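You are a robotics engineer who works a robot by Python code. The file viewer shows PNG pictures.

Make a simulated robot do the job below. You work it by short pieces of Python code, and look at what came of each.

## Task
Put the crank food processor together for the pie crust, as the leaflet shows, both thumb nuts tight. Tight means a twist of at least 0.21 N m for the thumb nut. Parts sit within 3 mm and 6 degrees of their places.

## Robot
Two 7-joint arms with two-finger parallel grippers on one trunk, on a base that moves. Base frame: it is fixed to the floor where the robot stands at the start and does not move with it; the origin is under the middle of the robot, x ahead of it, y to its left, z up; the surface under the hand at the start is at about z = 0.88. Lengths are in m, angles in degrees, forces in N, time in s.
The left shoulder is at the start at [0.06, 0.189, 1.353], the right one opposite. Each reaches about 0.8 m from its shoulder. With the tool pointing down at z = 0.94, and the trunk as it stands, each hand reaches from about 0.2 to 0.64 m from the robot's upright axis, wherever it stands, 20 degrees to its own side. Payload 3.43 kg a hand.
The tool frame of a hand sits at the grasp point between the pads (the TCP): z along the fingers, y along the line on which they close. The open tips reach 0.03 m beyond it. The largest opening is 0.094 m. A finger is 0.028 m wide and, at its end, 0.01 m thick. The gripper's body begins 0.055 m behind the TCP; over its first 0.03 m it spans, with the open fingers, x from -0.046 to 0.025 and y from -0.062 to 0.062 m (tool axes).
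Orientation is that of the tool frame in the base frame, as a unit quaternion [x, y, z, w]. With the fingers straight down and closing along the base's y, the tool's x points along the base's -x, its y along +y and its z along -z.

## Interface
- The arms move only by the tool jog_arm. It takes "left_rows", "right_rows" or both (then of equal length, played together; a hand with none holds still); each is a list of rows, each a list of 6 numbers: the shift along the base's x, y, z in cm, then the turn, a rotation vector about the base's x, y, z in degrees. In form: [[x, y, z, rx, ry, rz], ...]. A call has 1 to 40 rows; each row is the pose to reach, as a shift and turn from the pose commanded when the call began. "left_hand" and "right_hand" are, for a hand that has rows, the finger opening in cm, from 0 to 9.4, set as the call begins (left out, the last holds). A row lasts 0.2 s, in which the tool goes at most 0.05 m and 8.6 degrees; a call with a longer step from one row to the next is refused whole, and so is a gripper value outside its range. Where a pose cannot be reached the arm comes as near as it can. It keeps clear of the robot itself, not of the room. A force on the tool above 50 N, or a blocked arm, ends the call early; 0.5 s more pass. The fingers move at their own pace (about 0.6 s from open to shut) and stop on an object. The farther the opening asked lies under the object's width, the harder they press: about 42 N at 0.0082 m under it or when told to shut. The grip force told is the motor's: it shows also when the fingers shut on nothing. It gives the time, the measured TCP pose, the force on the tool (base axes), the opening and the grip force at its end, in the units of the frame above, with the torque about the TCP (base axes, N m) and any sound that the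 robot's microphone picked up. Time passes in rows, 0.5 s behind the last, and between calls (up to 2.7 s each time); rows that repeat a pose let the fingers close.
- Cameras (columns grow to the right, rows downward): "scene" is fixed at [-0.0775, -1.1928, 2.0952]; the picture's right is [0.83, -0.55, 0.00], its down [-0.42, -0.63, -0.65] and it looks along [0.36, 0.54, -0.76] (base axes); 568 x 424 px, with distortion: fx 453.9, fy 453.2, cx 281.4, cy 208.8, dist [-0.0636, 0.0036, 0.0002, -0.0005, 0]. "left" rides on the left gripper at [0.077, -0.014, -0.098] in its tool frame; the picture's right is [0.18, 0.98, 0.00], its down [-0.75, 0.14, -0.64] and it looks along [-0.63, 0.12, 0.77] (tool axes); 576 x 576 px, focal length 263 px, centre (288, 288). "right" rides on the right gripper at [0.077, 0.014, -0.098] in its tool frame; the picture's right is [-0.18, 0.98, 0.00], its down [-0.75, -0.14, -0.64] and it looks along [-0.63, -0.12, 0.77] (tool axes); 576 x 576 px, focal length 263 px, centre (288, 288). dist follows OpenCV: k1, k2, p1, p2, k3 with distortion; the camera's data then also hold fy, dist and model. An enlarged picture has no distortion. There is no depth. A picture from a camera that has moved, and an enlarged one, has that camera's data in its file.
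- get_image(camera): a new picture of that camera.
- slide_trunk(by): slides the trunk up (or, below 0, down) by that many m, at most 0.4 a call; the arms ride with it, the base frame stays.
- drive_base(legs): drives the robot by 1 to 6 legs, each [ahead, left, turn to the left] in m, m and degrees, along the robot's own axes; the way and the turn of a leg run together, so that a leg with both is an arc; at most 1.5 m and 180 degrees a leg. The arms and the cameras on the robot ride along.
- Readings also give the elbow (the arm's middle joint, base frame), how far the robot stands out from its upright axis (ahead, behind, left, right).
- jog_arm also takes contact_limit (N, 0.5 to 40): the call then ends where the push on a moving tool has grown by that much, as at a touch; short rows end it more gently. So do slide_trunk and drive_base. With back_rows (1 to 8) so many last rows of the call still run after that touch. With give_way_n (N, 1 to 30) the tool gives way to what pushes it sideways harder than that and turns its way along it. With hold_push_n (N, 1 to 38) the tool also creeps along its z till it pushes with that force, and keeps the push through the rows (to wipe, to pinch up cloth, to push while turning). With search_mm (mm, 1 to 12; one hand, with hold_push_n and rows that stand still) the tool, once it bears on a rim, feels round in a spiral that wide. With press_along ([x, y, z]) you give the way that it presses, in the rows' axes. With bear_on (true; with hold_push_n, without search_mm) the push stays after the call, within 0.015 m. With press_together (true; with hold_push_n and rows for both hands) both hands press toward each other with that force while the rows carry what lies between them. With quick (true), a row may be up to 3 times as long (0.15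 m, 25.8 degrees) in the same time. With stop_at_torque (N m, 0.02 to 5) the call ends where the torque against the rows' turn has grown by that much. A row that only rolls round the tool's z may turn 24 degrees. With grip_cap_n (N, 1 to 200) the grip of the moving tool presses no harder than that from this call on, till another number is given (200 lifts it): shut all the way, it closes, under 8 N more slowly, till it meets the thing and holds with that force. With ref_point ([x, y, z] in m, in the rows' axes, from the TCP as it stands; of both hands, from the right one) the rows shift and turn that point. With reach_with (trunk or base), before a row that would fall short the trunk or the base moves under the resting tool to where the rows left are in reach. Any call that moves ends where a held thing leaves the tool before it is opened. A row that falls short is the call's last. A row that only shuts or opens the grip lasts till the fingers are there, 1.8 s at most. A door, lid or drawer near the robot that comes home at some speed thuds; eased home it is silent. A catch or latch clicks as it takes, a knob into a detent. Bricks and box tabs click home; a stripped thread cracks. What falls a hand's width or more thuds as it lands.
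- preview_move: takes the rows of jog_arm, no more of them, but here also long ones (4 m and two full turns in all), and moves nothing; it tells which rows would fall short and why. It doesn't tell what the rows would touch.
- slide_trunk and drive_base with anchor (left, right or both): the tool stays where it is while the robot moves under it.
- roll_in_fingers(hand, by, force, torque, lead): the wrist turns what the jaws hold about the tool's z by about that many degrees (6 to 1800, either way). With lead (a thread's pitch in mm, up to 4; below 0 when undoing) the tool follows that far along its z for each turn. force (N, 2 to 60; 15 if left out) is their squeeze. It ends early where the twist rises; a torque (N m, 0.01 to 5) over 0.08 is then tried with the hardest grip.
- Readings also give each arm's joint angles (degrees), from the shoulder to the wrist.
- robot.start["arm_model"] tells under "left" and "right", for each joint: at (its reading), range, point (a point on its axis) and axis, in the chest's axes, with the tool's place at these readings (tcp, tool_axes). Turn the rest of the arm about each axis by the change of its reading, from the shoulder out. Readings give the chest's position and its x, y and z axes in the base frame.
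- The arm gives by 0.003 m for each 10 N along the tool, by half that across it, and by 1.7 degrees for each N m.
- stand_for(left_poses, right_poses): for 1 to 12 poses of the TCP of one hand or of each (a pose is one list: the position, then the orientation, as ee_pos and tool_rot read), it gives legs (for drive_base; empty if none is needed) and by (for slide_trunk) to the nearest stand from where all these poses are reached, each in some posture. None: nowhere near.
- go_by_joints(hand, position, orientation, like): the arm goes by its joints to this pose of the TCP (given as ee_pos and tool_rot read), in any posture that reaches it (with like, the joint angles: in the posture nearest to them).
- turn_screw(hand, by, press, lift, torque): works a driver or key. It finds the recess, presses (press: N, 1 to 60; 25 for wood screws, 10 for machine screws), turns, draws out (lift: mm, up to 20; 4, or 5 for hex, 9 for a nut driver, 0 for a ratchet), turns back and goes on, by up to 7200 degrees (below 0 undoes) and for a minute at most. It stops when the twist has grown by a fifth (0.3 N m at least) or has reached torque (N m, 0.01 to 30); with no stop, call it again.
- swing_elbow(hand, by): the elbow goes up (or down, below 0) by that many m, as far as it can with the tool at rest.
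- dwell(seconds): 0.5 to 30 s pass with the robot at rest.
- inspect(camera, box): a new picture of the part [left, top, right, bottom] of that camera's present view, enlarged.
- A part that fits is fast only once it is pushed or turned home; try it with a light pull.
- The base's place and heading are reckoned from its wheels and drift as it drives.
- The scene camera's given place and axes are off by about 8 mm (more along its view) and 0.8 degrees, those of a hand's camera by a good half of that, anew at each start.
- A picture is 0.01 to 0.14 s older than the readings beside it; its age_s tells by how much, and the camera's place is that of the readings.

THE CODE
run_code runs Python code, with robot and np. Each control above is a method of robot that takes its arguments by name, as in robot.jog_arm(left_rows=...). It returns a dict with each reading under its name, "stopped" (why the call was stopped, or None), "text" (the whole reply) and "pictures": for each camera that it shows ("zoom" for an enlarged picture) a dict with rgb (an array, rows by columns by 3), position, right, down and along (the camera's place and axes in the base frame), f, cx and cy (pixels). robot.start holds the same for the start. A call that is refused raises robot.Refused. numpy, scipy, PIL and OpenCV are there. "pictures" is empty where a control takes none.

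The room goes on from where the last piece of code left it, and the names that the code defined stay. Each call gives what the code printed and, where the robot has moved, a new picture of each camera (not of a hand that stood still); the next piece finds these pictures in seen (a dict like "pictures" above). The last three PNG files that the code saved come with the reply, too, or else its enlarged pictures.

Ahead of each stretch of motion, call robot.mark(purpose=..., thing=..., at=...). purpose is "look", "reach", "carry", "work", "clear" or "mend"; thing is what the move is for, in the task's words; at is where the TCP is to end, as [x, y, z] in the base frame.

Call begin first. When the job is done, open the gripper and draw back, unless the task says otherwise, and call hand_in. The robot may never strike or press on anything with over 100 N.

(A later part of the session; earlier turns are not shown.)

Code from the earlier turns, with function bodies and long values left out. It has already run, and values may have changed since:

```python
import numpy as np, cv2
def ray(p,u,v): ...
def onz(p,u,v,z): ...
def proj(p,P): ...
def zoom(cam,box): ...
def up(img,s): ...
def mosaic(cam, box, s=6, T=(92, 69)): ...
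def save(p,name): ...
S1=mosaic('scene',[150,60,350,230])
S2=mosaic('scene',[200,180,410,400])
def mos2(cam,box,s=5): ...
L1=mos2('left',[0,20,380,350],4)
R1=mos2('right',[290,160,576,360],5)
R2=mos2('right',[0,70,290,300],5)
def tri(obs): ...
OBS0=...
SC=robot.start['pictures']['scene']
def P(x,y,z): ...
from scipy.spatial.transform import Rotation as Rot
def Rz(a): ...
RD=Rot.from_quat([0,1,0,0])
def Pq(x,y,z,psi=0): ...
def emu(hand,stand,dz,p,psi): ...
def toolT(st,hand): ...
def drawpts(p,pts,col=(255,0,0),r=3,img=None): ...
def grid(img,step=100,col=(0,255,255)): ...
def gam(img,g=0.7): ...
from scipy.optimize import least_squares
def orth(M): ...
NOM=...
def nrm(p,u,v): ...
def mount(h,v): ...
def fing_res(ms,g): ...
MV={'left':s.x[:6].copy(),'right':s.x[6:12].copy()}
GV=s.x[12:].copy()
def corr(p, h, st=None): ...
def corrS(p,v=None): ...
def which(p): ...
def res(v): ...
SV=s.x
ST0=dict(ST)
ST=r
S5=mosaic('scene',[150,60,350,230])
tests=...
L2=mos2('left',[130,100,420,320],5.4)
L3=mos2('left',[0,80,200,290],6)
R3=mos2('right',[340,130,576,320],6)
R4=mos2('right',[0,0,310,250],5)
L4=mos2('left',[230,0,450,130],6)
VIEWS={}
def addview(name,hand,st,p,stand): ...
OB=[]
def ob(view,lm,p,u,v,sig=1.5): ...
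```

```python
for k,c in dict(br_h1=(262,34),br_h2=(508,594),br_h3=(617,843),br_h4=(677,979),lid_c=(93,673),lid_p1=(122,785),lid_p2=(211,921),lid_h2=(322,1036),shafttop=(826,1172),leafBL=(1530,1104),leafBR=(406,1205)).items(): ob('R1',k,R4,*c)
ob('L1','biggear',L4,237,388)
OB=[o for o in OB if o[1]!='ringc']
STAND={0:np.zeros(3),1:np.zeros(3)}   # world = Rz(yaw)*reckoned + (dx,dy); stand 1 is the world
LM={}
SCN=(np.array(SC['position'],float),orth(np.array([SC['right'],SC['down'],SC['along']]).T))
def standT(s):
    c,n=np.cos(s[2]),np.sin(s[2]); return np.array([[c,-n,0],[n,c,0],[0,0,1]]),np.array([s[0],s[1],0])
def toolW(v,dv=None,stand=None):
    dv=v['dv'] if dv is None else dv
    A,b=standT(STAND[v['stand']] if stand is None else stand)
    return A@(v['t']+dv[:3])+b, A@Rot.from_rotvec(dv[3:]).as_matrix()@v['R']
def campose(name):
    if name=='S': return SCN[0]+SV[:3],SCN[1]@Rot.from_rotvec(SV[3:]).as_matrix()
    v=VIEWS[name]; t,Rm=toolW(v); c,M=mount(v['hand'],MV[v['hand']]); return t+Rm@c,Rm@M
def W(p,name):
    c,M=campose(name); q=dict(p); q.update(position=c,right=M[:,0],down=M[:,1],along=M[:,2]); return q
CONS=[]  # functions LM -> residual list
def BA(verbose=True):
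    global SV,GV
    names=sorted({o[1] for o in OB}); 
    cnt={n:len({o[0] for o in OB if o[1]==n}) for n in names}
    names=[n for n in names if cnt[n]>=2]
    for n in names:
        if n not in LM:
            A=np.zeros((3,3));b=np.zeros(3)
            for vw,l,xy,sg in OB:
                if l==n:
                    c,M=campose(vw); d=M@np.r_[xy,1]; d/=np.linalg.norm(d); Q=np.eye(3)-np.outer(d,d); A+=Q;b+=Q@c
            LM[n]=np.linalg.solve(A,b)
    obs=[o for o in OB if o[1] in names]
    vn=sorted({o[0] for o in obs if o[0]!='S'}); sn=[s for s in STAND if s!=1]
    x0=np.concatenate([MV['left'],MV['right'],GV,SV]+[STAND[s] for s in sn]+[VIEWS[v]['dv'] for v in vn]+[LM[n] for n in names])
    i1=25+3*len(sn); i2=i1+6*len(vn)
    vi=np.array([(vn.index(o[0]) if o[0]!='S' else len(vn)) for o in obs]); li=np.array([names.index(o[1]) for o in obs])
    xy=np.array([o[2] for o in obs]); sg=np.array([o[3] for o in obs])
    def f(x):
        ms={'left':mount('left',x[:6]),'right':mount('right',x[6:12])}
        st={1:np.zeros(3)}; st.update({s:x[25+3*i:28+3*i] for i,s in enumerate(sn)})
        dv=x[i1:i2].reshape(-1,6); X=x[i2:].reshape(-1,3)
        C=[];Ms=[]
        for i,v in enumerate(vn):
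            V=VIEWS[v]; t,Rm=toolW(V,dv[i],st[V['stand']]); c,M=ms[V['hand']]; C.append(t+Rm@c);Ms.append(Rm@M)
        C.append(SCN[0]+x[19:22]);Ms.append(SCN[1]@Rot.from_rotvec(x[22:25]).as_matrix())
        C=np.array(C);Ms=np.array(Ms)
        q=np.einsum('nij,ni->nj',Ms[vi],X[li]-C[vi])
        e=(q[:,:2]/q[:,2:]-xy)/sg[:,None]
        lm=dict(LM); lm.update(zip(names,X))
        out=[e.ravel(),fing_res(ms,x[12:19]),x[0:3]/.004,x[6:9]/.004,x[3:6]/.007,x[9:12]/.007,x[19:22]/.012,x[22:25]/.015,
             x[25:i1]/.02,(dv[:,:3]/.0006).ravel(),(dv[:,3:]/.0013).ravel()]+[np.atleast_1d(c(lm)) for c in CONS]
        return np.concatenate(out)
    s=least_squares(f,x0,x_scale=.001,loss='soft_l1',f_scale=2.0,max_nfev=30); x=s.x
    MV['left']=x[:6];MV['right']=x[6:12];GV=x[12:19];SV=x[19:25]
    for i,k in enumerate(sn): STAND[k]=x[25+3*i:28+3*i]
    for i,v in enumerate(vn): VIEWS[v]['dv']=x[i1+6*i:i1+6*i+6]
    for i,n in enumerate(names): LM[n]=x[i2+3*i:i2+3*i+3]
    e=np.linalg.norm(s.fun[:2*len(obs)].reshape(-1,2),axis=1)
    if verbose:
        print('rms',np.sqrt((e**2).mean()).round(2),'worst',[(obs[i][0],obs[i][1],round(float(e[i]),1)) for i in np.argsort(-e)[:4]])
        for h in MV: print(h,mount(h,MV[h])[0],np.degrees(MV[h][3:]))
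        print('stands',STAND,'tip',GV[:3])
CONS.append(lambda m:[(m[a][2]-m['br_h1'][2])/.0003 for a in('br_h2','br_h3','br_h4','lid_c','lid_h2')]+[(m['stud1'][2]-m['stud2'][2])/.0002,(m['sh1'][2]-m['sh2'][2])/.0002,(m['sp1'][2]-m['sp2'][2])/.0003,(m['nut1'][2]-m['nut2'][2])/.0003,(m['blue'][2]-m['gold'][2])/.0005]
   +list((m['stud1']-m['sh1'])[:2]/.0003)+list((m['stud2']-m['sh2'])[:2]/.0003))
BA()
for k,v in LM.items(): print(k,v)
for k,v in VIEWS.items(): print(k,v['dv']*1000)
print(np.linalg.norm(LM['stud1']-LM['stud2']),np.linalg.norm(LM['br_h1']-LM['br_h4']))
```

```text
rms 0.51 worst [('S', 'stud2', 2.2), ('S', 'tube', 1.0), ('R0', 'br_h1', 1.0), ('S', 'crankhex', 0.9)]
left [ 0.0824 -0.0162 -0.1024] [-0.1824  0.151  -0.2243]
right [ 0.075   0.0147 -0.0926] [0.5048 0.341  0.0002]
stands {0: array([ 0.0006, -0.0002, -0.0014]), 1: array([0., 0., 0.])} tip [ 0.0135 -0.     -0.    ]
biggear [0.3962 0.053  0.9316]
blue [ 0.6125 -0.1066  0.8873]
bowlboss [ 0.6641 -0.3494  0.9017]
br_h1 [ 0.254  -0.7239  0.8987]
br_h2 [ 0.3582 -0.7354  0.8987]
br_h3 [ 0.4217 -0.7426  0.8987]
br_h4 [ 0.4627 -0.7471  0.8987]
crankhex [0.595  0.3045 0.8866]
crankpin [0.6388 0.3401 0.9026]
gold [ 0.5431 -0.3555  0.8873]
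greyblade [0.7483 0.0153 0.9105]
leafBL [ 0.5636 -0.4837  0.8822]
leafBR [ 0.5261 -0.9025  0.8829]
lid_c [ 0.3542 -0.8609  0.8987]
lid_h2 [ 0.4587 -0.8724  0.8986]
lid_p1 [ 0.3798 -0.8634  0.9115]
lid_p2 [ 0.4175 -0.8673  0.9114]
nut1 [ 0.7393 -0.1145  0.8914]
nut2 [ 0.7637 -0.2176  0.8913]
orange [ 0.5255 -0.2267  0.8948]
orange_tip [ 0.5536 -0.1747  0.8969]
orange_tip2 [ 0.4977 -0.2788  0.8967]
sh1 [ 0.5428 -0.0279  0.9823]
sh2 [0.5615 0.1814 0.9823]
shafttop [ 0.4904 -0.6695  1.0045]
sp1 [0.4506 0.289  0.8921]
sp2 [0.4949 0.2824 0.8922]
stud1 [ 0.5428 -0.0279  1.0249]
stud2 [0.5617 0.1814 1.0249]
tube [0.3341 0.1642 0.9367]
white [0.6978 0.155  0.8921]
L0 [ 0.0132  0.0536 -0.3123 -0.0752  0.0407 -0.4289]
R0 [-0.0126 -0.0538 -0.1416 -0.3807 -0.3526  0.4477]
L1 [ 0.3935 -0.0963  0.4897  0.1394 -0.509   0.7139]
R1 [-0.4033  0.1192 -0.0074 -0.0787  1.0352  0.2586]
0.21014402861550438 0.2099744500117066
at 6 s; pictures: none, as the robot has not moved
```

```python
from scipy.ndimage import map_coordinates, gaussian_filter1d
def circ(c,r,n=90,a0=0,a1=360):
    a=np.radians(np.linspace(a0,a1,n)); return np.c_[c[0]+r*np.cos(a),c[1]+r*np.sin(a),np.full(n,c[2])]
def poly(im,p,pts,col=(0,255,255),s=1,closed=False):
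    uv=proj(p,pts); cv2.polylines(im,[np.round(((uv-.5+.5)*s-.5)*16).astype(np.int32)],closed,col,1,cv2.LINE_AA,4); return im
def topview(p,c,half,n=500):
    # rows: +x up ; columns: +y to the left  (as the robot sees the table)
    g=(np.arange(n)+.5)/n*2*half-half
    Y,X=np.meshgrid(c[1]-g,c[0]-g)
    uv=proj(p,np.c_[X.ravel(),Y.ravel(),np.full(n*n,c[2])])-.5
    im=cv2.remap(p['rgb'],uv[:,0].reshape(n,n).astype(np.float32),uv[:,1].reshape(n,n).astype(np.float32),cv2.INTER_CUBIC)
    D=1.0
    return dict(rgb=im,position=np.array([c[0],c[1],c[2]+D]),right=np.array([0,-1.,0]),down=np.array([-1.,0,0]),along=np.array([0,0,-1.]),f=D*n/2/half,cx=n/2,cy=n/2)
def fitc(p,c,r,band=.0015,arc=(0,360),n=120,fixr=False,sign=0,it=3):
    c=np.array(c,float); img=p['rgb'].astype(float)
    a=np.radians(np.linspace(arc[0],arc[1],n,endpoint=False)); d=np.c_[np.cos(a),np.sin(a),0*a]
    for k in range(it):
        rs=r+np.linspace(-band,band,61)
        Pn=c+d[:,None,:]*rs[None,:,None]
        uv=proj(p,Pn.reshape(-1,3))-.5
        v=np.stack([map_coordinates(img[...,i],[uv[:,1],uv[:,0]],order=1,mode='nearest') for i in range(3)],-1).reshape(n,61,3)
        pxs=np.median(np.linalg.norm(np.diff(uv.reshape(n,61,2),axis=1),axis=2))
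        g=gaussian_filter1d(v,max(1,.8/pxs),axis=1,order=1)
        m=np.linalg.norm(g,axis=2) if sign==0 else sign*g.sum(2)
        j=m[:,2:-2].argmax(1)+2; w=m[np.arange(n),j]
        E=c[:2]+d[:,:2]*rs[j][:,None]
        ok=w>.15*np.percentile(w,75)
        f=lambda x:(np.linalg.norm(E[ok]-x[:2],axis=1)-(r if fixr else x[2]))
        s=least_squares(f,[c[0],c[1],r],loss='cauchy',f_scale=max(band/12,.00004),x_scale=.001)
        c[:2]=s.x[:2]; r=r if fixr else s.x[2]; band=max(band*.55,.0004)
    return c,r,float(np.median(np.abs(s.fun)))
L2w,L3w,R3w,R4w,L1w,R1w,R2w,S5w,S1w,S2w=W(L2,'L1'),W(L3,'L1'),W(R3,'R1'),W(R4,'R1'),W(L1,'L0'),W(R1,'R0'),W(R2,'R0'),W(S5,'S'),W(S1,'S'),W(S2,'S')
CT=(LM['stud1']+LM['stud2'])/2; print('centre',CT,'axis',np.degrees(np.arctan2(*(LM['stud1']-LM['stud2'])[1::-1])))
for z in(.895,.898):
    for nm,p in(('L2',L2w),('S5',S5w)):
        print(z,nm,fitc(p,[CT[0],CT[1],z],.0535,band=.002),fitc(p,[CT[0],CT[1],z],.058,band=.002))
# bowl
B=LM['bowlboss']
im=S1w['rgb'].copy(); im2=R1w['rgb'].copy()
for i_,p in((im,S1w),(im2,R1w)):
    poly(i_,p,circ([B[0],B[1],.878],.053)); poly(i_,p,circ([B[0],B[1],.958],.068)); poly(i_,p,circ(B,.007))
save(np.hstack([up(im[560:880,880:1200],2.2)[:700,:700],up(im2[560:960,100:520],1.75)[:700,:700]]),'a.png')
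```

```text
centre [0.5522 0.0767 1.0249] axis -95.1540699305582
0.895 L2 (array([0.5525, 0.0767, 0.895 ]), np.float64(0.05535012215163592), 0.000142129233667989) (array([0.5521, 0.077 , 0.895 ]), np.float64(0.059658089919368086), 8.422974957544502e-05)
0.895 S5 (array([0.5526, 0.0774, 0.895 ]), np.float64(0.053554352047060876), 8.605647713669229e-07) (array([0.5521, 0.0768, 0.895 ]), np.float64(0.05762694369295455), 5.799305236066365e-07)
0.898 L2 (array([0.5523, 0.0768, 0.898 ]), np.float64(0.055115043035458965), 0.00014359571652589054) (array([0.5516, 0.0764, 0.898 ]), np.float64(0.0599488329411405), 0.00011143619393765708)
0.898 S5 (array([0.5517, 0.0763, 0.898 ]), np.float64(0.05434719980853936), 4.916892254631933e-07) (array([0.552 , 0.0761, 0.898 ]), np.float64(0.058167716947667154), 4.2917882180429356e-07)
at 6 s; pictures: a.png
```

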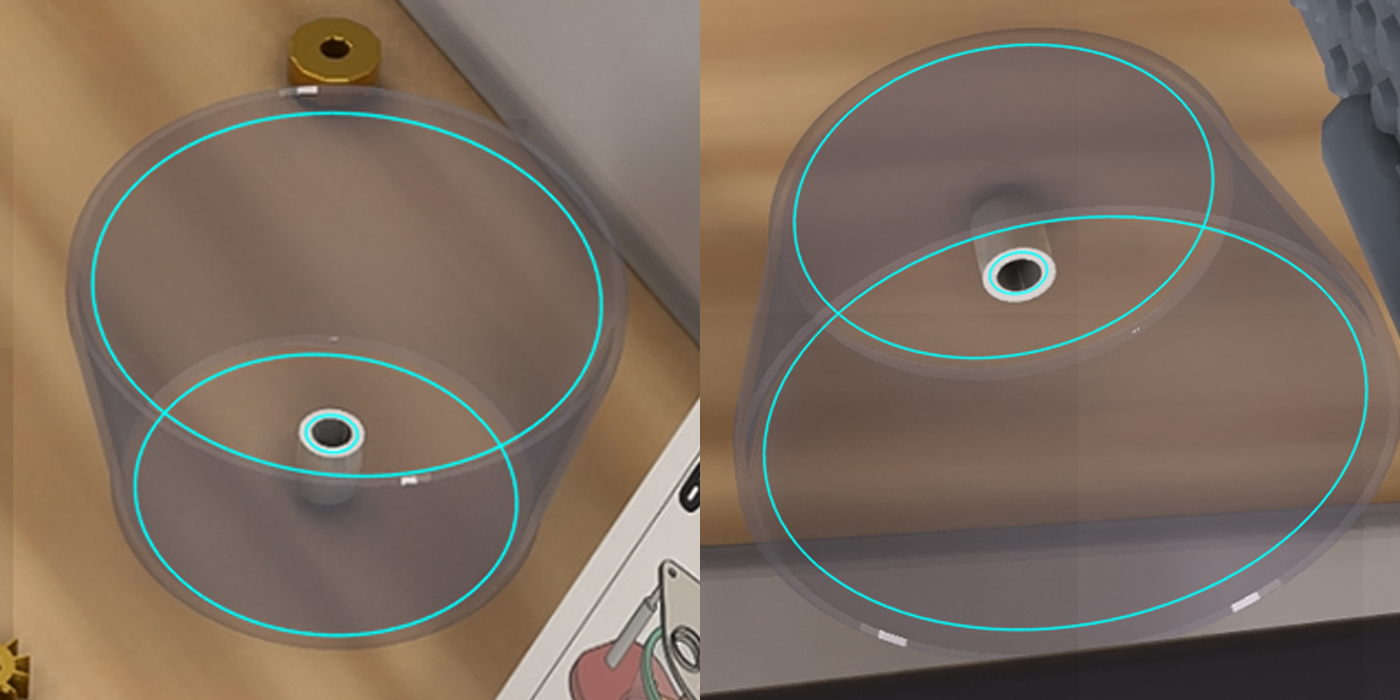

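```python
def pf(t): return f"({t[0][0]:.4f},{t[0][1]:.4f},{t[0][2]:.4f}) r={t[1]*1000:.2f} e={t[2]*1000:.2f}"
def fit3(ps,c,r,**kw):
    obs=[]
    for p in ps:
        t=fitc(p,c,r,**kw); obs.append((p,*proj(p,t[0])[0]))
    X,e=tri(obs); rr=[fitc(p,X,r,**kw) for p in ps]
    return X,np.array(e),[round(t[1]*1000,2) for t in rr]
print('seat in',fit3([L2w,S5w],[CT[0],CT[1],.897],.060,band=.002))
print('seat out',fit3([L2w,S5w],[CT[0],CT[1],.897],.065,band=.002))
print('rim',fit3([R1w,S1w],[B[0],B[1],.960],.075,band=.002))
print('gasket out',fit3([R4w,R2w,S2w],[.3535,-.575,.902],.078,band=.003))
print('gasket in',fit3([R4w,R2w,S2w],[.3535,-.575,.902],.069,band=.003))
print('boss',fit3([R1w,S1w],B,.009,band=.0012),fit3([R1w,S1w],B,.0052,band=.001))
im=S1w['rgb'].copy(); im2=R1w['rgb'].copy()
for i_,p in((im,S1w),(im2,R1w)):
    poly(i_,p,circ([B[0],B[1],.878],.059)); poly(i_,p,circ([B[0],B[1],.960],.075))
save(np.hstack([up(im[560:880,880:1200],2.2)[:700,:700],up(im2[560:960,100:520],1.75)[:700,:700]]),'a.png')
G=zoom('scene',[255,243,315,298]); save(G,'b.png')
G2=zoom('scene',[205,105,275,160]); G2w=W(G2,'S'); im=up(G2['rgb'],2)
poly(im,G2w,circ([CT[0],CT[1],.897],.060),s=2);poly(im,G2w,circ([CT[0],CT[1],.890],.065),s=2)
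for k in('stud1','stud2'): poly(im,G2w,circ([*LM[k][:2],.890],.008),s=2)
save(im,'c.png')
```

```text
seat in (array([0.5515, 0.0769, 0.8967]), array([0., 0.]), [np.float64(60.74), np.float64(59.4)])
seat out (array([0.5517, 0.0772, 0.8986]), array([0.6, 0.6]), [np.float64(63.94), np.float64(64.46)])
rim (array([ 0.6644, -0.3487,  0.96  ]), array([0.6, 0.6]), [np.float64(73.91), np.float64(75.11)])
gasket out (array([ 0.3557, -0.5749,  0.9013]), array([0.1, 0.1, 0.1]), [np.float64(78.68), np.float64(78.77), np.float64(78.6)])
gasket in (array([ 0.3557, -0.5749,  0.9013]), array([0.1, 0.2, 0.1]), [np.float64(70.55), np.float64(70.61), np.float64(70.48)])
boss (array([ 0.6641, -0.3494,  0.9021]), array([0.2, 0.2]), [np.float64(9.03), np.float64(8.99)]) (array([ 0.6642, -0.3493,  0.902 ]), array([0.2, 0.2]), [np.float64(5.4), np.float64(5.37)])
at 6 s; pictures: a.png, b.png, c.png
```

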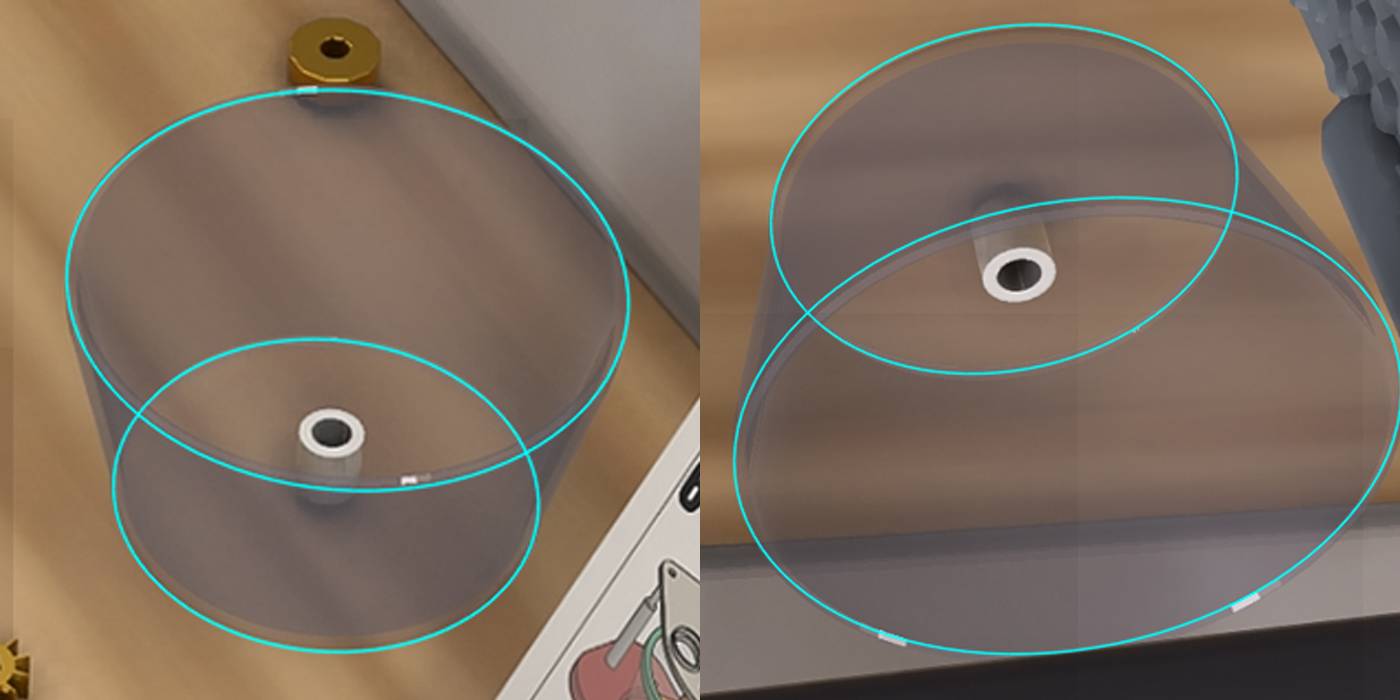

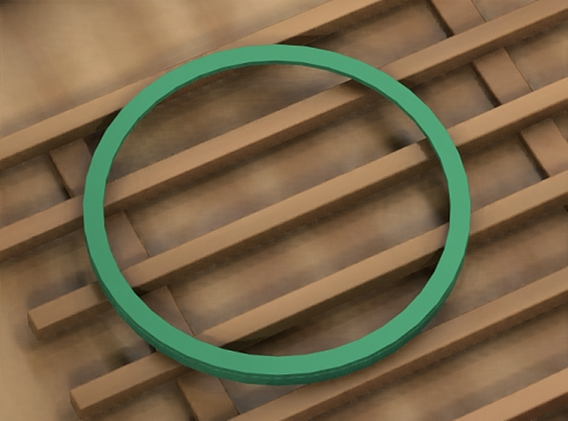

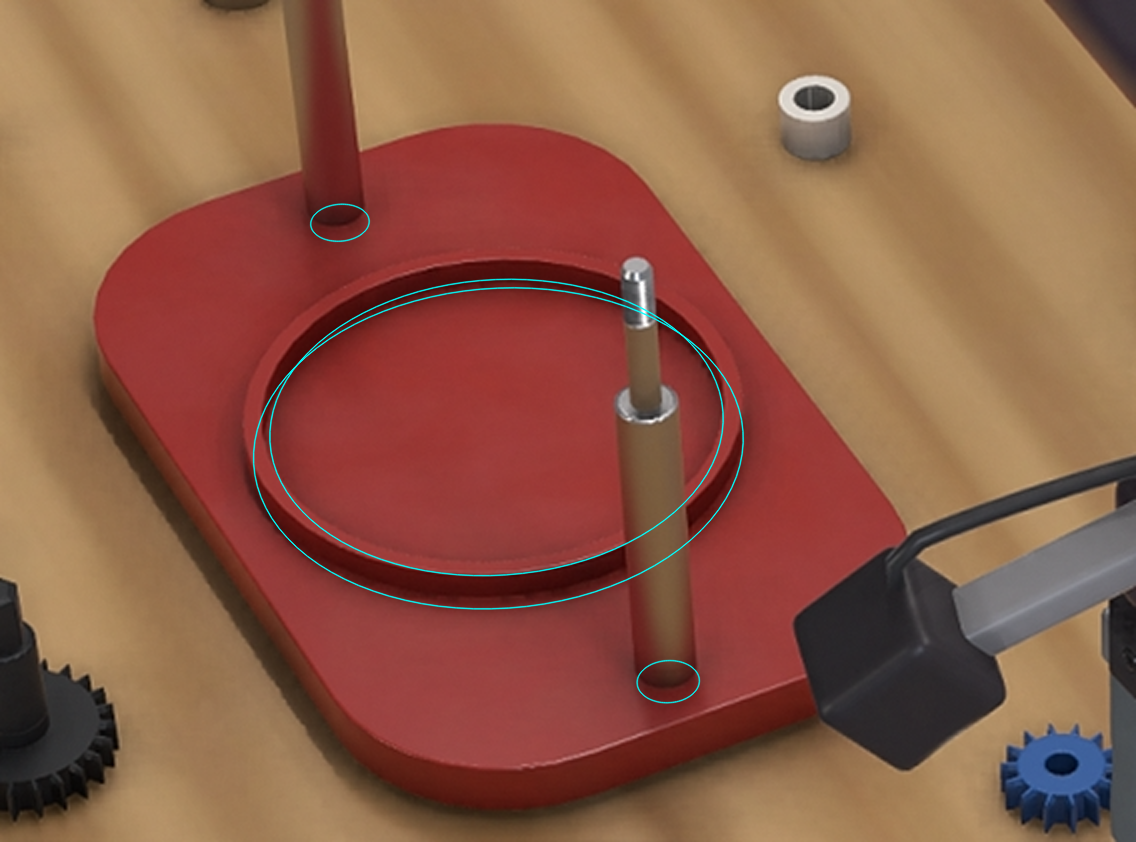

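```python
print('seat in',fit3([L2w,G2w],[CT[0],CT[1],.9025],.060,band=.0015))
print('seat out',fit3([L2w,G2w],[CT[0],CT[1],.9025],.0645,band=.0015))
for z in(.894,.8945,.895): print(pf(fitc(G2w,[CT[0],CT[1],z],.0645,band=.0012,arc=(160,240),fixr=True)))
for z in (.878,.880,.882): print('foot',pf(fitc(R1w,[B[0],B[1],z],.0588,band=.0012,arc=(100,260))),pf(fitc(S1w,[B[0],B[1],z],.0588,band=.0012,arc=(150,320))))
im=up(G2['rgb'],2)
poly(im,G2w,circ([CT[0],CT[1],.9025],.060),s=2);poly(im,G2w,circ([CT[0],CT[1],.8945],.0645,a0=150,a1=320),s=2)
for k in('stud1','stud2'): poly(im,G2w,circ([*LM[k][:2],.8945],.008),s=2)
poly(im,G2w,circ([*LM['white'][:2],.8793],.0098),s=2)
save(im,'c.png')
Bz=W(zoom('scene',[295,155,345,205]),'S'); im=up(Bz['rgb'],2); save(gam(im,1.0),'a.png')
```

```text
seat in (array([0.5519, 0.0769, 0.9025]), array([0., 0.]), [np.float64(61.12), np.float64(60.92)])
seat out (array([0.5521, 0.077 , 0.9024]), array([0., 0.]), [np.float64(65.7), np.float64(65.56)])
(0.5518,0.0763,0.8940) r=64.50 e=0.00
(0.5525,0.0757,0.8945) r=64.50 e=0.00
(0.5524,0.0765,0.8950) r=64.50 e=0.00
foot (0.6663,-0.3490,0.8780) r=60.23 e=0.00 (0.6650,-0.3483,0.8780) r=59.77 e=0.00
foot (0.6644,-0.3493,0.8800) r=59.84 e=0.00 (0.6640,-0.3494,0.8800) r=58.45 e=0.00
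foot (0.6620,-0.3496,0.8820) r=57.40 e=0.01 (0.6647,-0.3487,0.8820) r=59.25 e=0.00
at 6 s; pictures: c.png, a.png
```

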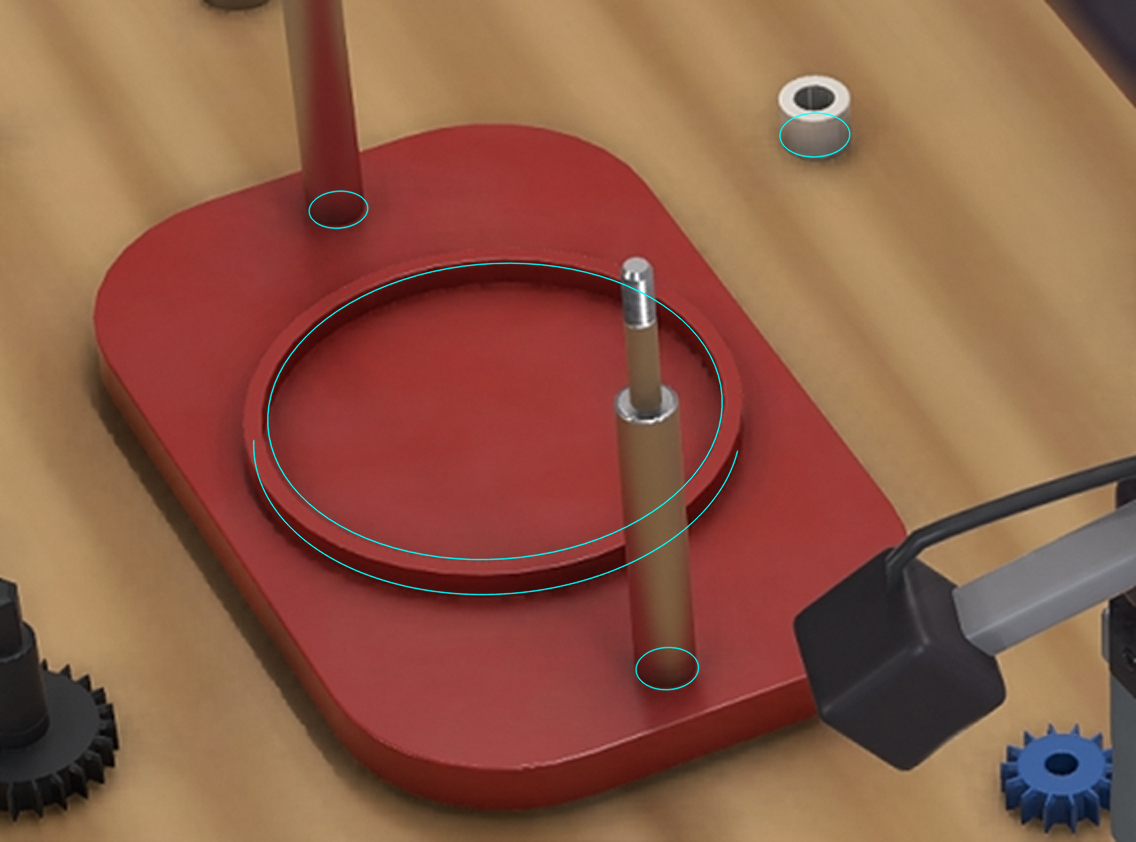

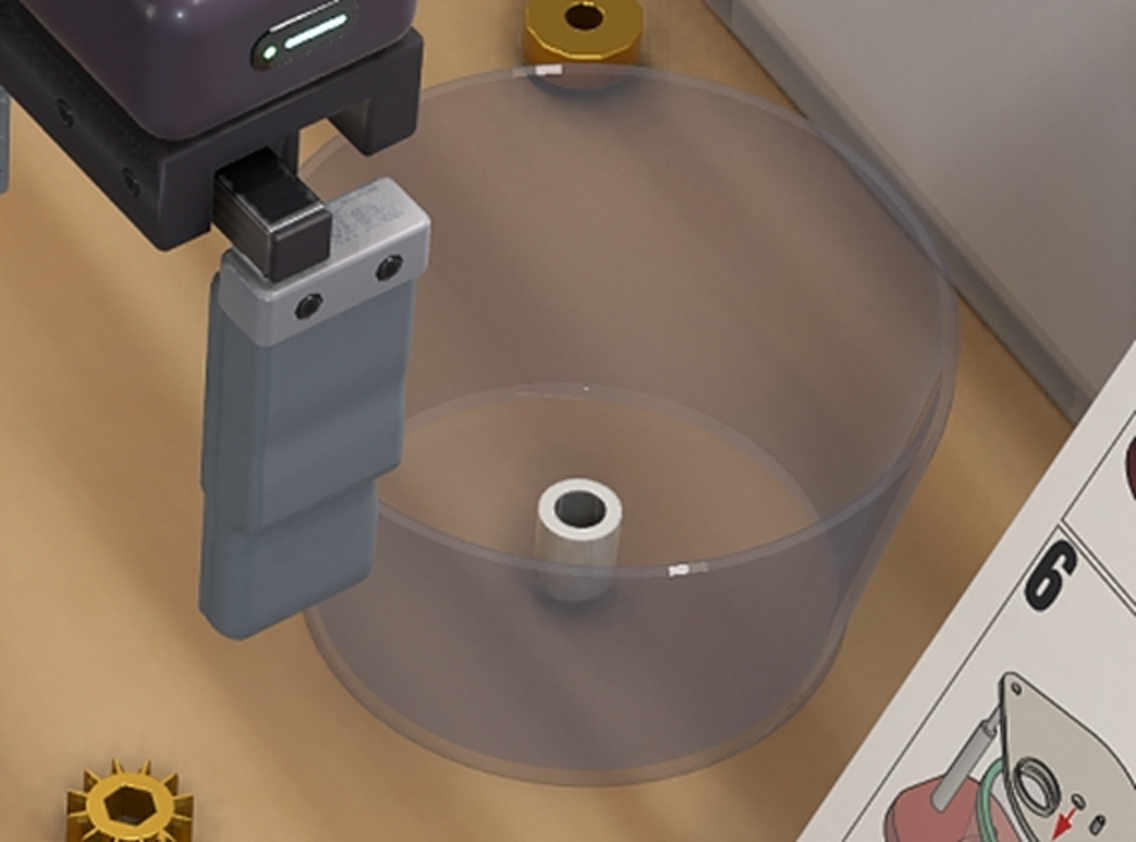

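```python
from scipy.spatial.transform import Slerp
def fitc(p,c,r,band=.0015,arc=(0,360),n=120,fixr=False,sign=0,it=3):
    c=np.array(c,float); img=p['rgb'].astype(float)
    a=np.radians(np.linspace(arc[0],arc[1],n,endpoint=False)); d=np.c_[np.cos(a),np.sin(a),0*a]
    px=np.linalg.norm(c-p['position'])/p['f']
    for k in range(it):
        st=px/4; m_=int((band+5*px)/st); off=np.arange(-m_,m_+1)*st; rs=r+off
        uv=proj(p,(c+d[:,None,:]*rs[None,:,None]).reshape(-1,3))-.5
        v=np.stack([map_coordinates(img[...,i],[uv[:,1],uv[:,0]],order=1,mode='nearest') for i in range(3)],-1).reshape(n,len(rs),3)
        g=gaussian_filter1d(v,3.5,axis=1,order=1)
        m=np.linalg.norm(g,axis=2) if sign==0 else sign*g.sum(2)
        pk=(m>=np.roll(m,1,1))&(m>=np.roll(m,-1,1))&(np.abs(off)<=band)[None]
        m=np.where(pk,m,0); j=m.argmax(1); w=m[np.arange(n),j]
        E=c[:2]+d[:,:2]*rs[j][:,None]; ok=w>max(.15*np.percentile(w,75),1e-6)
        f=lambda x:(np.linalg.norm(E[ok]-x[:2],axis=1)-(r if fixr else x[2]))
        s=least_squares(f,[c[0],c[1],r],loss='cauchy',f_scale=max(band/10,px/2),x_scale=.001)
        c[:2]=s.x[:2]; r=r if fixr else s.x[2]; band=max(band*.6,2*px)
    return c,r,float(np.median(np.abs(s.fun)))
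def ori(psi,lean=0,az=0):
    a=np.radians(az); return Rot.from_rotvec(np.radians(lean)*np.array([np.sin(a),-np.cos(a),0]))*Rz(psi)*RD
CUR=1
def meas(h):
    A,b=standT(STAND[CUR]); return A@np.array(ST[h+'_ee_pos'])+b, Rot.from_matrix(A)*Rot.from_quat(ST[h+'_tool_rot'])
CMD={'left':(toolW(VIEWS['L1'])[0],Rot.from_matrix(toolW(VIEWS['L1'])[1])),'right':(toolW(VIEWS['R1'])[0],Rot.from_matrix(toolW(VIEWS['R1'])[1]))}
def plan(h,wps,v=.045,w=8.0,blend=.04,ease=True):
    Ps=[CMD[h][0]]+[np.array(q[0],float) for q in wps]; Rs=[CMD[h][1]]
    for q in wps: Rs.append(q[1] if len(q)>1 and q[1] is not None else Rs[-1])
    V=np.array([np.r_[p,0,0,0] for p in Ps]); k=len(Ps)
    sl=Slerp(np.arange(k),Rot.concatenate(Rs)); U=np.c_[np.array(Ps),np.arange(k)]
    pts=[U[0]]
    for i in range(1,k-1):
        la,lb=np.linalg.norm(Ps[i]-Ps[i-1]),np.linalg.norm(Ps[i+1]-Ps[i])
        bl=wps[i-1][2] if len(wps[i-1])>2 else blend
        A_=U[i]+(U[i-1]-U[i])*min(.5,bl/max(la,1e-6)); B_=U[i]+(U[i+1]-U[i])*min(.5,bl/max(lb,1e-6))
        pts+=list(np.linspace(pts[-1],A_,30)[1:])
        pts+=[(1-t)**2*A_+2*t*(1-t)*U[i]+t*t*B_ for t in np.linspace(0,1,20)[1:]]
    pts+=list(np.linspace(pts[-1],U[-1],30)[1:]); pts=np.array(pts); pts[:,3]=pts[:,3].clip(0,k-1)
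    RR=sl(pts[:,3]); dp=np.linalg.norm(np.diff(pts[:,:3],axis=0),axis=1)/v; da=np.degrees((RR[1:]*RR[:-1].inv()).magnitude())/w
    s=np.r_[0,np.cumsum(np.maximum(np.maximum(dp,da),1e-9))]; L=s[-1]
    if ease and L>1.2:
        n=max(3,int(np.ceil(L+1.4))); wt=np.ones(n); wt[0]=.55; wt[-1]=.35
        if n>3: wt[-2]=.75
    else: n=max(1,int(np.ceil(L))); wt=np.ones(n)
    si=np.cumsum(wt)/wt.sum()*L
    Q=np.stack([np.interp(si,s,pts[:,j]) for j in range(4)],1); Q[-1]=U[-1]
    return Q[:,:3],sl(Q[:,3].clip(0,k-1))
def torows(h,Pp,Rr):
    A,b=standT(STAND[CUR])
    return [list(np.round(A.T@(p-CMD[h][0])*100,4))+list(np.round(A.T@np.degrees((r*CMD[h][1].inv()).as_rotvec()),4)) for p,r in zip(Pp,Rr)]
def brief(r,hs):
    s=f"t={r.get('clock')} stop={r['stopped']}"
    for h in hs:
        p,R_=meas(h); e=np.degrees((R_*CMD[h][1].inv()).as_rotvec())
        s+=f"\n {h} pos={p} err(mm)={np.round((p-CMD[h][0])*1000,1)} rot err={np.round(e,1)} F={r[h+'_ft_force']} T={r[h+'_wrist_torque']} w={r[h+'_width']} g={r[h+'_gripper_force']}"
    known=('clock','left_','right_','trunk travel','robot x','stands out','chest ','stops so far')
    ex=[l for l in r['text'].split('\n') if not l.startswith(known)]
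    print(s+('\n '+' | '.join(ex) if ex else ''))
def move(left=None,right=None,lh=None,rh=None,v=.045,w=8.0,blend=.04,ease=True,hold=0,dry=False,check=True,**kw):
    global ST
    pl={h:plan(h,x,v,w,blend,ease) for h,x in(('left',left),('right',right)) if x is not None}
    rows={h:torows(h,*pl[h]) for h in pl}; n=max(len(x) for x in rows.values())+hold
    a={h+'_rows':[[float(c) for c in row] for row in x+[x[-1]]*(n-len(x))] for h,x in rows.items()}
    if check or dry:
        t=robot.preview_move(**a)['text']
        if dry: print(n,'rows',t); return
        if 'would fall short: row' in t: raise Exception(t)
    if lh is not None: a['left_hand']=lh
    if rh is not None: a['right_hand']=rh
    r=robot.jog_arm(**a,**kw); ST=r
    for h in pl:
        CMD[h]=(pl[h][0][-1].copy(),pl[h][1][-1])
    brief(r,pl)
    if 'commanded pose is now' in r['text']:
        for h in pl: CMD[h]=meas(h)
    return r
def rel(h,dx=0,dy=0,dz=0): return CMD[h][0]+np.array([dx,dy,dz])
def grip(h,wd,n=1,**kw):
    return move(**{h:[(CMD[h][0],None)],('lh' if h=='left' else 'rh'):wd},hold=n-1,check=False,**kw)
def U(az): a=np.radians(az); return np.array([np.cos(a),np.sin(a),0])
EZ=np.array([0,0,1.])
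ZT=.8787
RB=ori(-85,11.5,5); zb=RB.apply([0,0,1])
GB=np.array([B[0],B[1],.961])+U(185)*.0742-zb*.006
preB=GB-zb*.06
parkL=(np.array([.56,.36,1.2]),ori(-75))
print(GB,preB)
move(left=[parkL],right=[(preB+[-.03,0,.07],None if False else ori(-70,9,5)),(preB,RB)],dry=True)
robot.mark(purpose='reach',thing='bowl',at=[float(x) for x in GB])
r=move(left=[parkL],right=[(preB+[-.03,0,.07],ori(-70,9,5)),(preB,RB)],rh=3.5,lh=5.0)
```

```text
[ 0.589  -0.3559  0.9669] [ 0.577  -0.357   1.0257]
13 rows every row is in reach
t=9.5 stop=None
 left pos=[0.5604 0.361  1.1999] err(mm)=[ 0.4  1.  -0.1] rot err=[-0.3  0.   0.1] F=[0.4, -0.2, 1.1] T=[-0.03, 0.0, 0.0] w=0.0502 g=0.1
 right pos=[ 0.577  -0.3568  1.0267] err(mm)=[-0.   0.2  1. ] rot err=[-0.   0.1 -0.1] F=[-0.7, 1.1, 0.2] T=[0.01, 0.01, 0.0] w=0.0352 g=0.1
 left joints allow a turn about the tool's z of: [60.0, -280.0] | right joints allow a turn about the tool's z of: [160.0, -230.0]
at 10 s; pictures: scene, right, left
```

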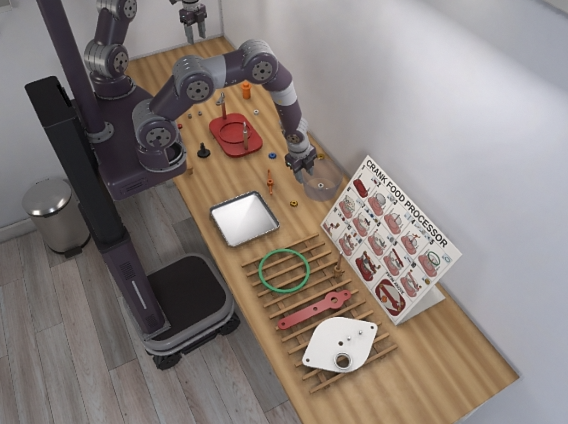

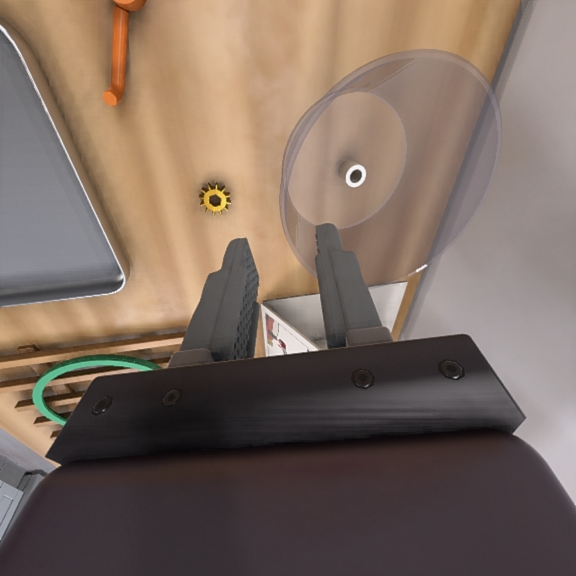

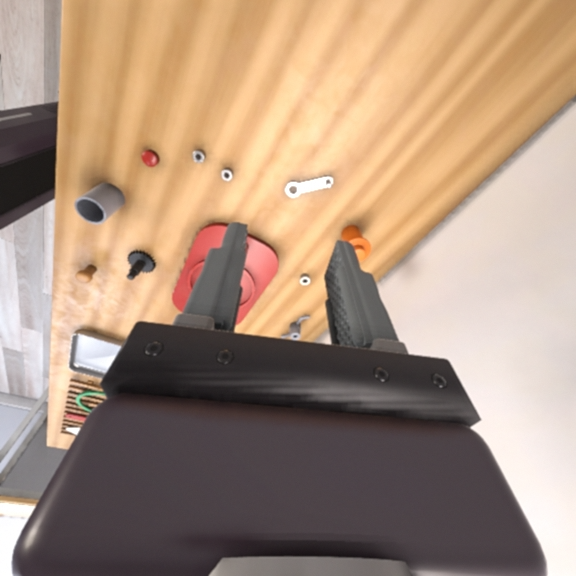

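```python
NV=[2]
def snap(h):
    p=robot.get_image(camera=h)['pictures'][h]
    name=h[0].upper()+str(NV[0]); NV[0]+=1
    addview(name,h,ST,p,CUR); VIEWS[name]['pic']=p; VIEWS[name]['cmd']=CMD[h]; return name
def look(vn,X,rad=.02,mn=96):
    cam='scene' if vn=='S' else VIEWS[vn]['hand']
    base=W(SC,'S') if vn=='S' else W(dict(f=263.,cx=288.,cy=288.),vn)
    X=np.array(X,float); uv=proj(base,np.vstack([circ(X,rad,16),X+EZ*rad*.3,X-EZ*rad*.3]))
    c=(uv.max(0)+uv.min(0))/2; sz=(uv.max(0)-uv.min(0)).max()
    if vn=='S':
        hh=max(sz,70); ww=hh*568/421; l=np.clip(c[0]-ww/2,0,568-ww); t=np.clip(c[1]-hh/2,0,424-hh)
    else:
        hh=ww=min(576,max(sz,mn)); l=np.clip(c[0]-ww/2,0,576-ww); t=np.clip(c[1]-hh/2,0,576-hh)
    return W(zoom(cam,[l,t,l+ww,t+hh]),vn)
def tile(ims,nc=4):
    ims=list(ims); h=max(i.shape[0] for i in ims); w=max(i.shape[1] for i in ims)
    ims=[np.pad(i,((0,h-i.shape[0]),(0,w-i.shape[1]),(0,0))) for i in ims]
    nc=min(nc,len(ims))
    while len(ims)%nc: ims.append(np.zeros_like(ims[0]))
    return np.vstack([np.hstack(ims[i:i+nc]) for i in range(0,len(ims),nc)])
FEAT=dict(bowlboss=.009,white=.0098,sp1=.008,sp2=.008,greyblade=.0115,orange=.0125,orange_tip=.003,orange_tip2=.003,gold=.0085,blue=.0043,nut1=.004,nut2=.004,tube=.021,
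          crankhex=.012,stud1=.003,stud2=.003,sh1=.008,sh2=.008,br_h1=.005,br_h2=.006,br_h3=.010,br_h4=.005,lid_c=.0065,lid_h2=.005,lid_p1=.0028,lid_p2=.0028)
LAST={}
def panel(vn,names,fn='a.png',band=.002,half=None,n=360):
    ims=[]
    for k in names:
        X=LM[k]; r0=FEAT.get(k,.005); hf=half or max(r0*1.7,.008)
        p=look(vn,X,hf*1.3); tv=topview(p,X,hf,n); im=tv['rgb']
        try:
            # coarse search of the centre, then a fine fit
            best=None
            g=cv2.GaussianBlur(im.astype(np.float32),(0,0),2); gm=np.sqrt((cv2.Sobel(g,-1,1,0)**2+cv2.Sobel(g,-1,0,1)**2).sum(2))**.5
            rp=int(r0/hf*n/2); ker=np.zeros((2*rp+9,2*rp+9),np.float32); cv2.circle(ker,(rp+4,rp+4),rp,1,3)
            sc=cv2.filter2D(gm,-1,ker); bp=int(band/hf*n/2); sub=sc[n//2-bp:n//2+bp,n//2-bp:n//2+bp]; j=np.unravel_index(sub.argmax(),sub.shape)
            c0=onz(tv,n//2-bp+j[1]+.5,n//2-bp+j[0]+.5,X[2])
            c,r_,e=fitc(p,c0,r0,band=min(.0008,r0/4))
            poly(im,tv,circ(c,r_),(255,0,255)); LAST[(vn,k)]=(p,c,tv)
            print(vn,k,'d(mm)',np.round((c-X)[:2]*1000,2),'r',round(r_*1000,2),'e',round(e*1000,2))
        except Exception as ex: print(k,ex); LAST[(vn,k)]=(p,None,tv)
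        cv2.drawMarker(im,(n//2,n//2),(0,255,255),0,14,1); cv2.putText(im,k,(4,14),0,.5,(255,255,255),1); ims.append(im)
    save(tile(ims),fn)
def accept(vn,names,sig=1.5):
    for k in names:
        p,c,tv=LAST[(vn,k)]; u,v=proj(p,c)[0]; OB.append((vn,k,nrm(p,u,v),sig/1578))
def manual(vn,k,u,v,sig=2):
    p,c,tv=LAST[(vn,k)]; n=tv['rgb'].shape[0]; X=onz(tv,u%n,v%n,LM[k][2]); a,b=proj(p,X)[0]; OB.append((vn,k,nrm(p,a,b),sig/1578))
vR=snap('right'); vL=snap('left')
panel(vR,['bowlboss','gold','orange_tip2'],'a.png'); panel(vL,['sp1','sp2','tube','crankhex','white','greyblade','biggear','crankpin'],'b.png')
```

```text
R2 bowlboss d(mm) [ 0.42 -2.53] r 9.0 e 0.03
R2 gold d(mm) [1.64 1.56] r 8.51 e 0.1
R2 orange_tip2 d(mm) [-0.1 -1.9] r 3.72 e 0.06
L3 sp1 d(mm) [-0.93  0.33] r 7.79 e 0.07
L3 sp2 d(mm) [-0.76  0.35] r 7.74 e 0.07
L3 tube d(mm) [-0.79 -0.64] r 20.91 e 0.0
L3 crankhex d(mm) [-0.29  0.81] r 12.22 e 0.07
L3 white d(mm) [-1.14 -0.04] r 9.99 e 0.0
L3 greyblade d(mm) [-1.66 -1.98] r 11.99 e 0.1
L3 biggear d(mm) [-0.72 -1.98] r 5.12 e 0.17
L3 crankpin d(mm) [-2.03  1.85] r 5.14 e 0.16
at 10 s; pictures: a.png, b.png
```

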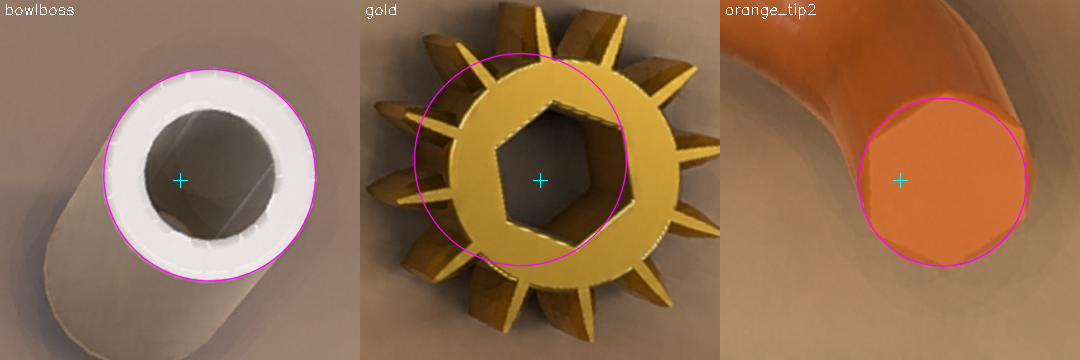

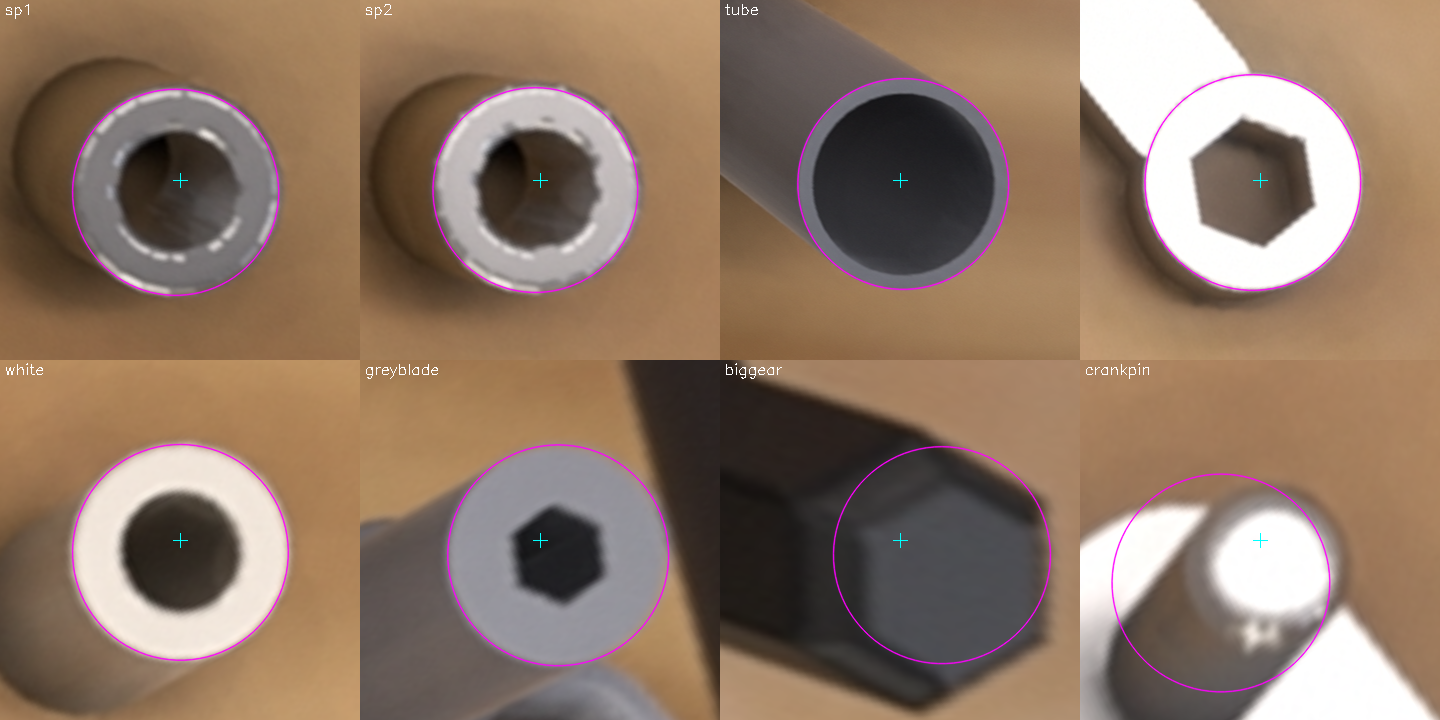

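```python
FEAT.update(gold=.0092,orange_tip=.0037,orange_tip2=.0037,greyblade=.012,white=.010,sp1=.0078,sp2=.0078,crankhex=.012,crankpin=.0025)
accept(vR,['bowlboss','orange_tip2']); manual(vR,'gold',565,174)
accept(vL,['sp1','sp2','tube','crankhex','white','greyblade']); manual(vL,'biggear',948,577); manual(vL,'crankpin',1270,561)
BA()
for k,v in VIEWS.items(): print(k,v['dv']*1000)
B=LM['bowlboss']; print(B,LM['gold'],LM['stud1'],LM['stud2'])
pb=W(mos2('right',[270,40,510,290],4),vR)
t1=fitc(pb,[B[0],B[1],.961],.0755,band=.0015,arc=(-60,120)); print(pf(t1))
im=pb['rgb'].copy(); poly(im,pb,circ([B[0],B[1],.961],.0755)); poly(im,pb,circ([B[0],B[1],ZT],.0588)); save(im,'a.png')
```

```text
rms 0.56 worst [('S', 'stud2', 2.3), ('L0', 'greyblade', 1.4), ('S', 'tube', 1.2), ('S', 'crankhex', 1.2)]
left [ 0.0834 -0.0165 -0.1039] [-0.188   0.1881 -0.2364]
right [ 0.0758  0.0149 -0.0939] [ 0.5044  0.3114 -0.0095]
stands {0: array([ 0.0004, -0.0007, -0.0011]), 1: array([0., 0., 0.])} tip [ 0.0136  0.0005 -0.    ]
L0 [-0.0376  0.1173 -0.1197 -0.182   0.1901 -0.427 ]
R0 [ 0.038  -0.118  -0.0867 -0.4313 -0.6483  0.291 ]
L1 [ 0.3454 -0.3592  0.5467 -0.2434 -0.6281  0.5295]
R1 [-0.2688 -0.1402  0.1163 -0.553   0.8244  0.371 ]
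R2 [-0.4487  0.6263 -0.3385  0.312   0.3701  0.471 ]
L3 [ 0.362  -0.0505 -0.0883  0.2005 -0.6011  0.3209]
[ 0.6635 -0.3502  0.903 ] [ 0.5427 -0.3559  0.8884] [ 0.5421 -0.0285  1.0262] [0.5609 0.1811 1.0262]
(0.6627,-0.3501,0.9610) r=75.33 e=0.18
at 10 s; pictures: a.png
```

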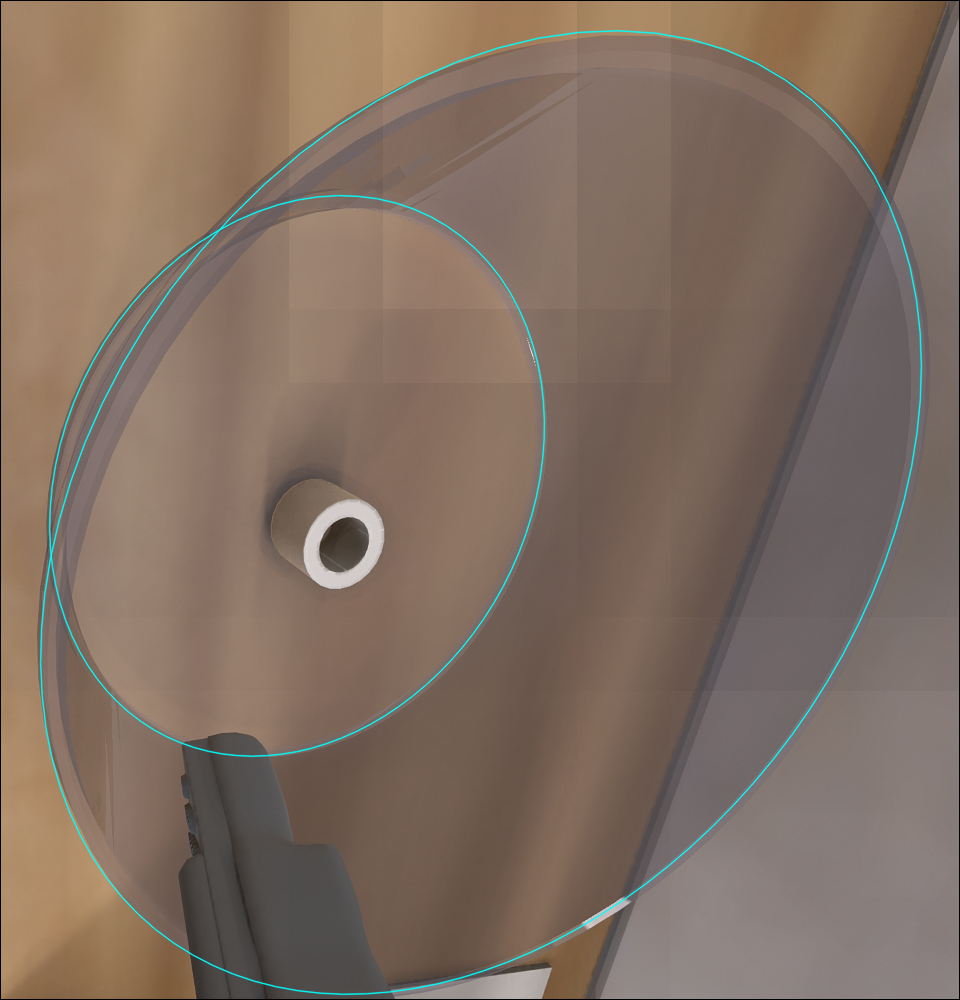

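```python
ZT=.880
def sync(vn):
    h=VIEWS[vn]['hand']; t,Rm=toolW(VIEWS[vn]); d=t-CMD[h][0]; a=np.degrees((Rot.from_matrix(Rm)*CMD[h][1].inv()).as_rotvec())
    print('sync',h,np.round(d*1000,2),np.round(a,2)); CMD[h]=(t,Rot.from_matrix(Rm))
sync(vR); sync(vL)
GB=np.array([B[0],B[1],.9625])+U(185)*.0738-zb*.006
r=move(right=[(GB,RB)],v=.025)
r=grip('right',0)
vR=snap('right'); panel(vR,['bowlboss','gold'])
```

```text
sync right [0.42 1.18 0.66] [-0.01  0.07 -0.04]
sync left [ 0.04  0.96 -0.12] [-0.2  -0.02  0.07]
t=10.9 stop=None
 right pos=[ 0.587  -0.3576  0.969 ] err(mm)=[-1.8 -0.9  0.6] rot err=[ 0.   0.1 -0.3] F=[-0.7, 0.2, -0.9] T=[0.02, 0.0, 0.0] w=0.0352 g=0.1
 right joints allow a turn about the tool's z of: [180.0, -230.0]
t=11.4 stop=None
 right pos=[ 0.5868 -0.3575  0.9693] err(mm)=[-2.  -0.8  0.9] rot err=[-0.1  0.2 -0.1] F=[-0.7, -0.3, 0.5] T=[-0.06, 0.06, 0.0] w=0.0047 g=42.4
 right joints allow a turn about the tool's z of: [180.0, -230.0]
R4 bowlboss d(mm) [ 2.76 -2.48] r 9.24 e 0.08
R4 gold d(mm) [-0.12  0.49] r 9.33 e 0.04
at 11 s; pictures: scene, right, a.png
```

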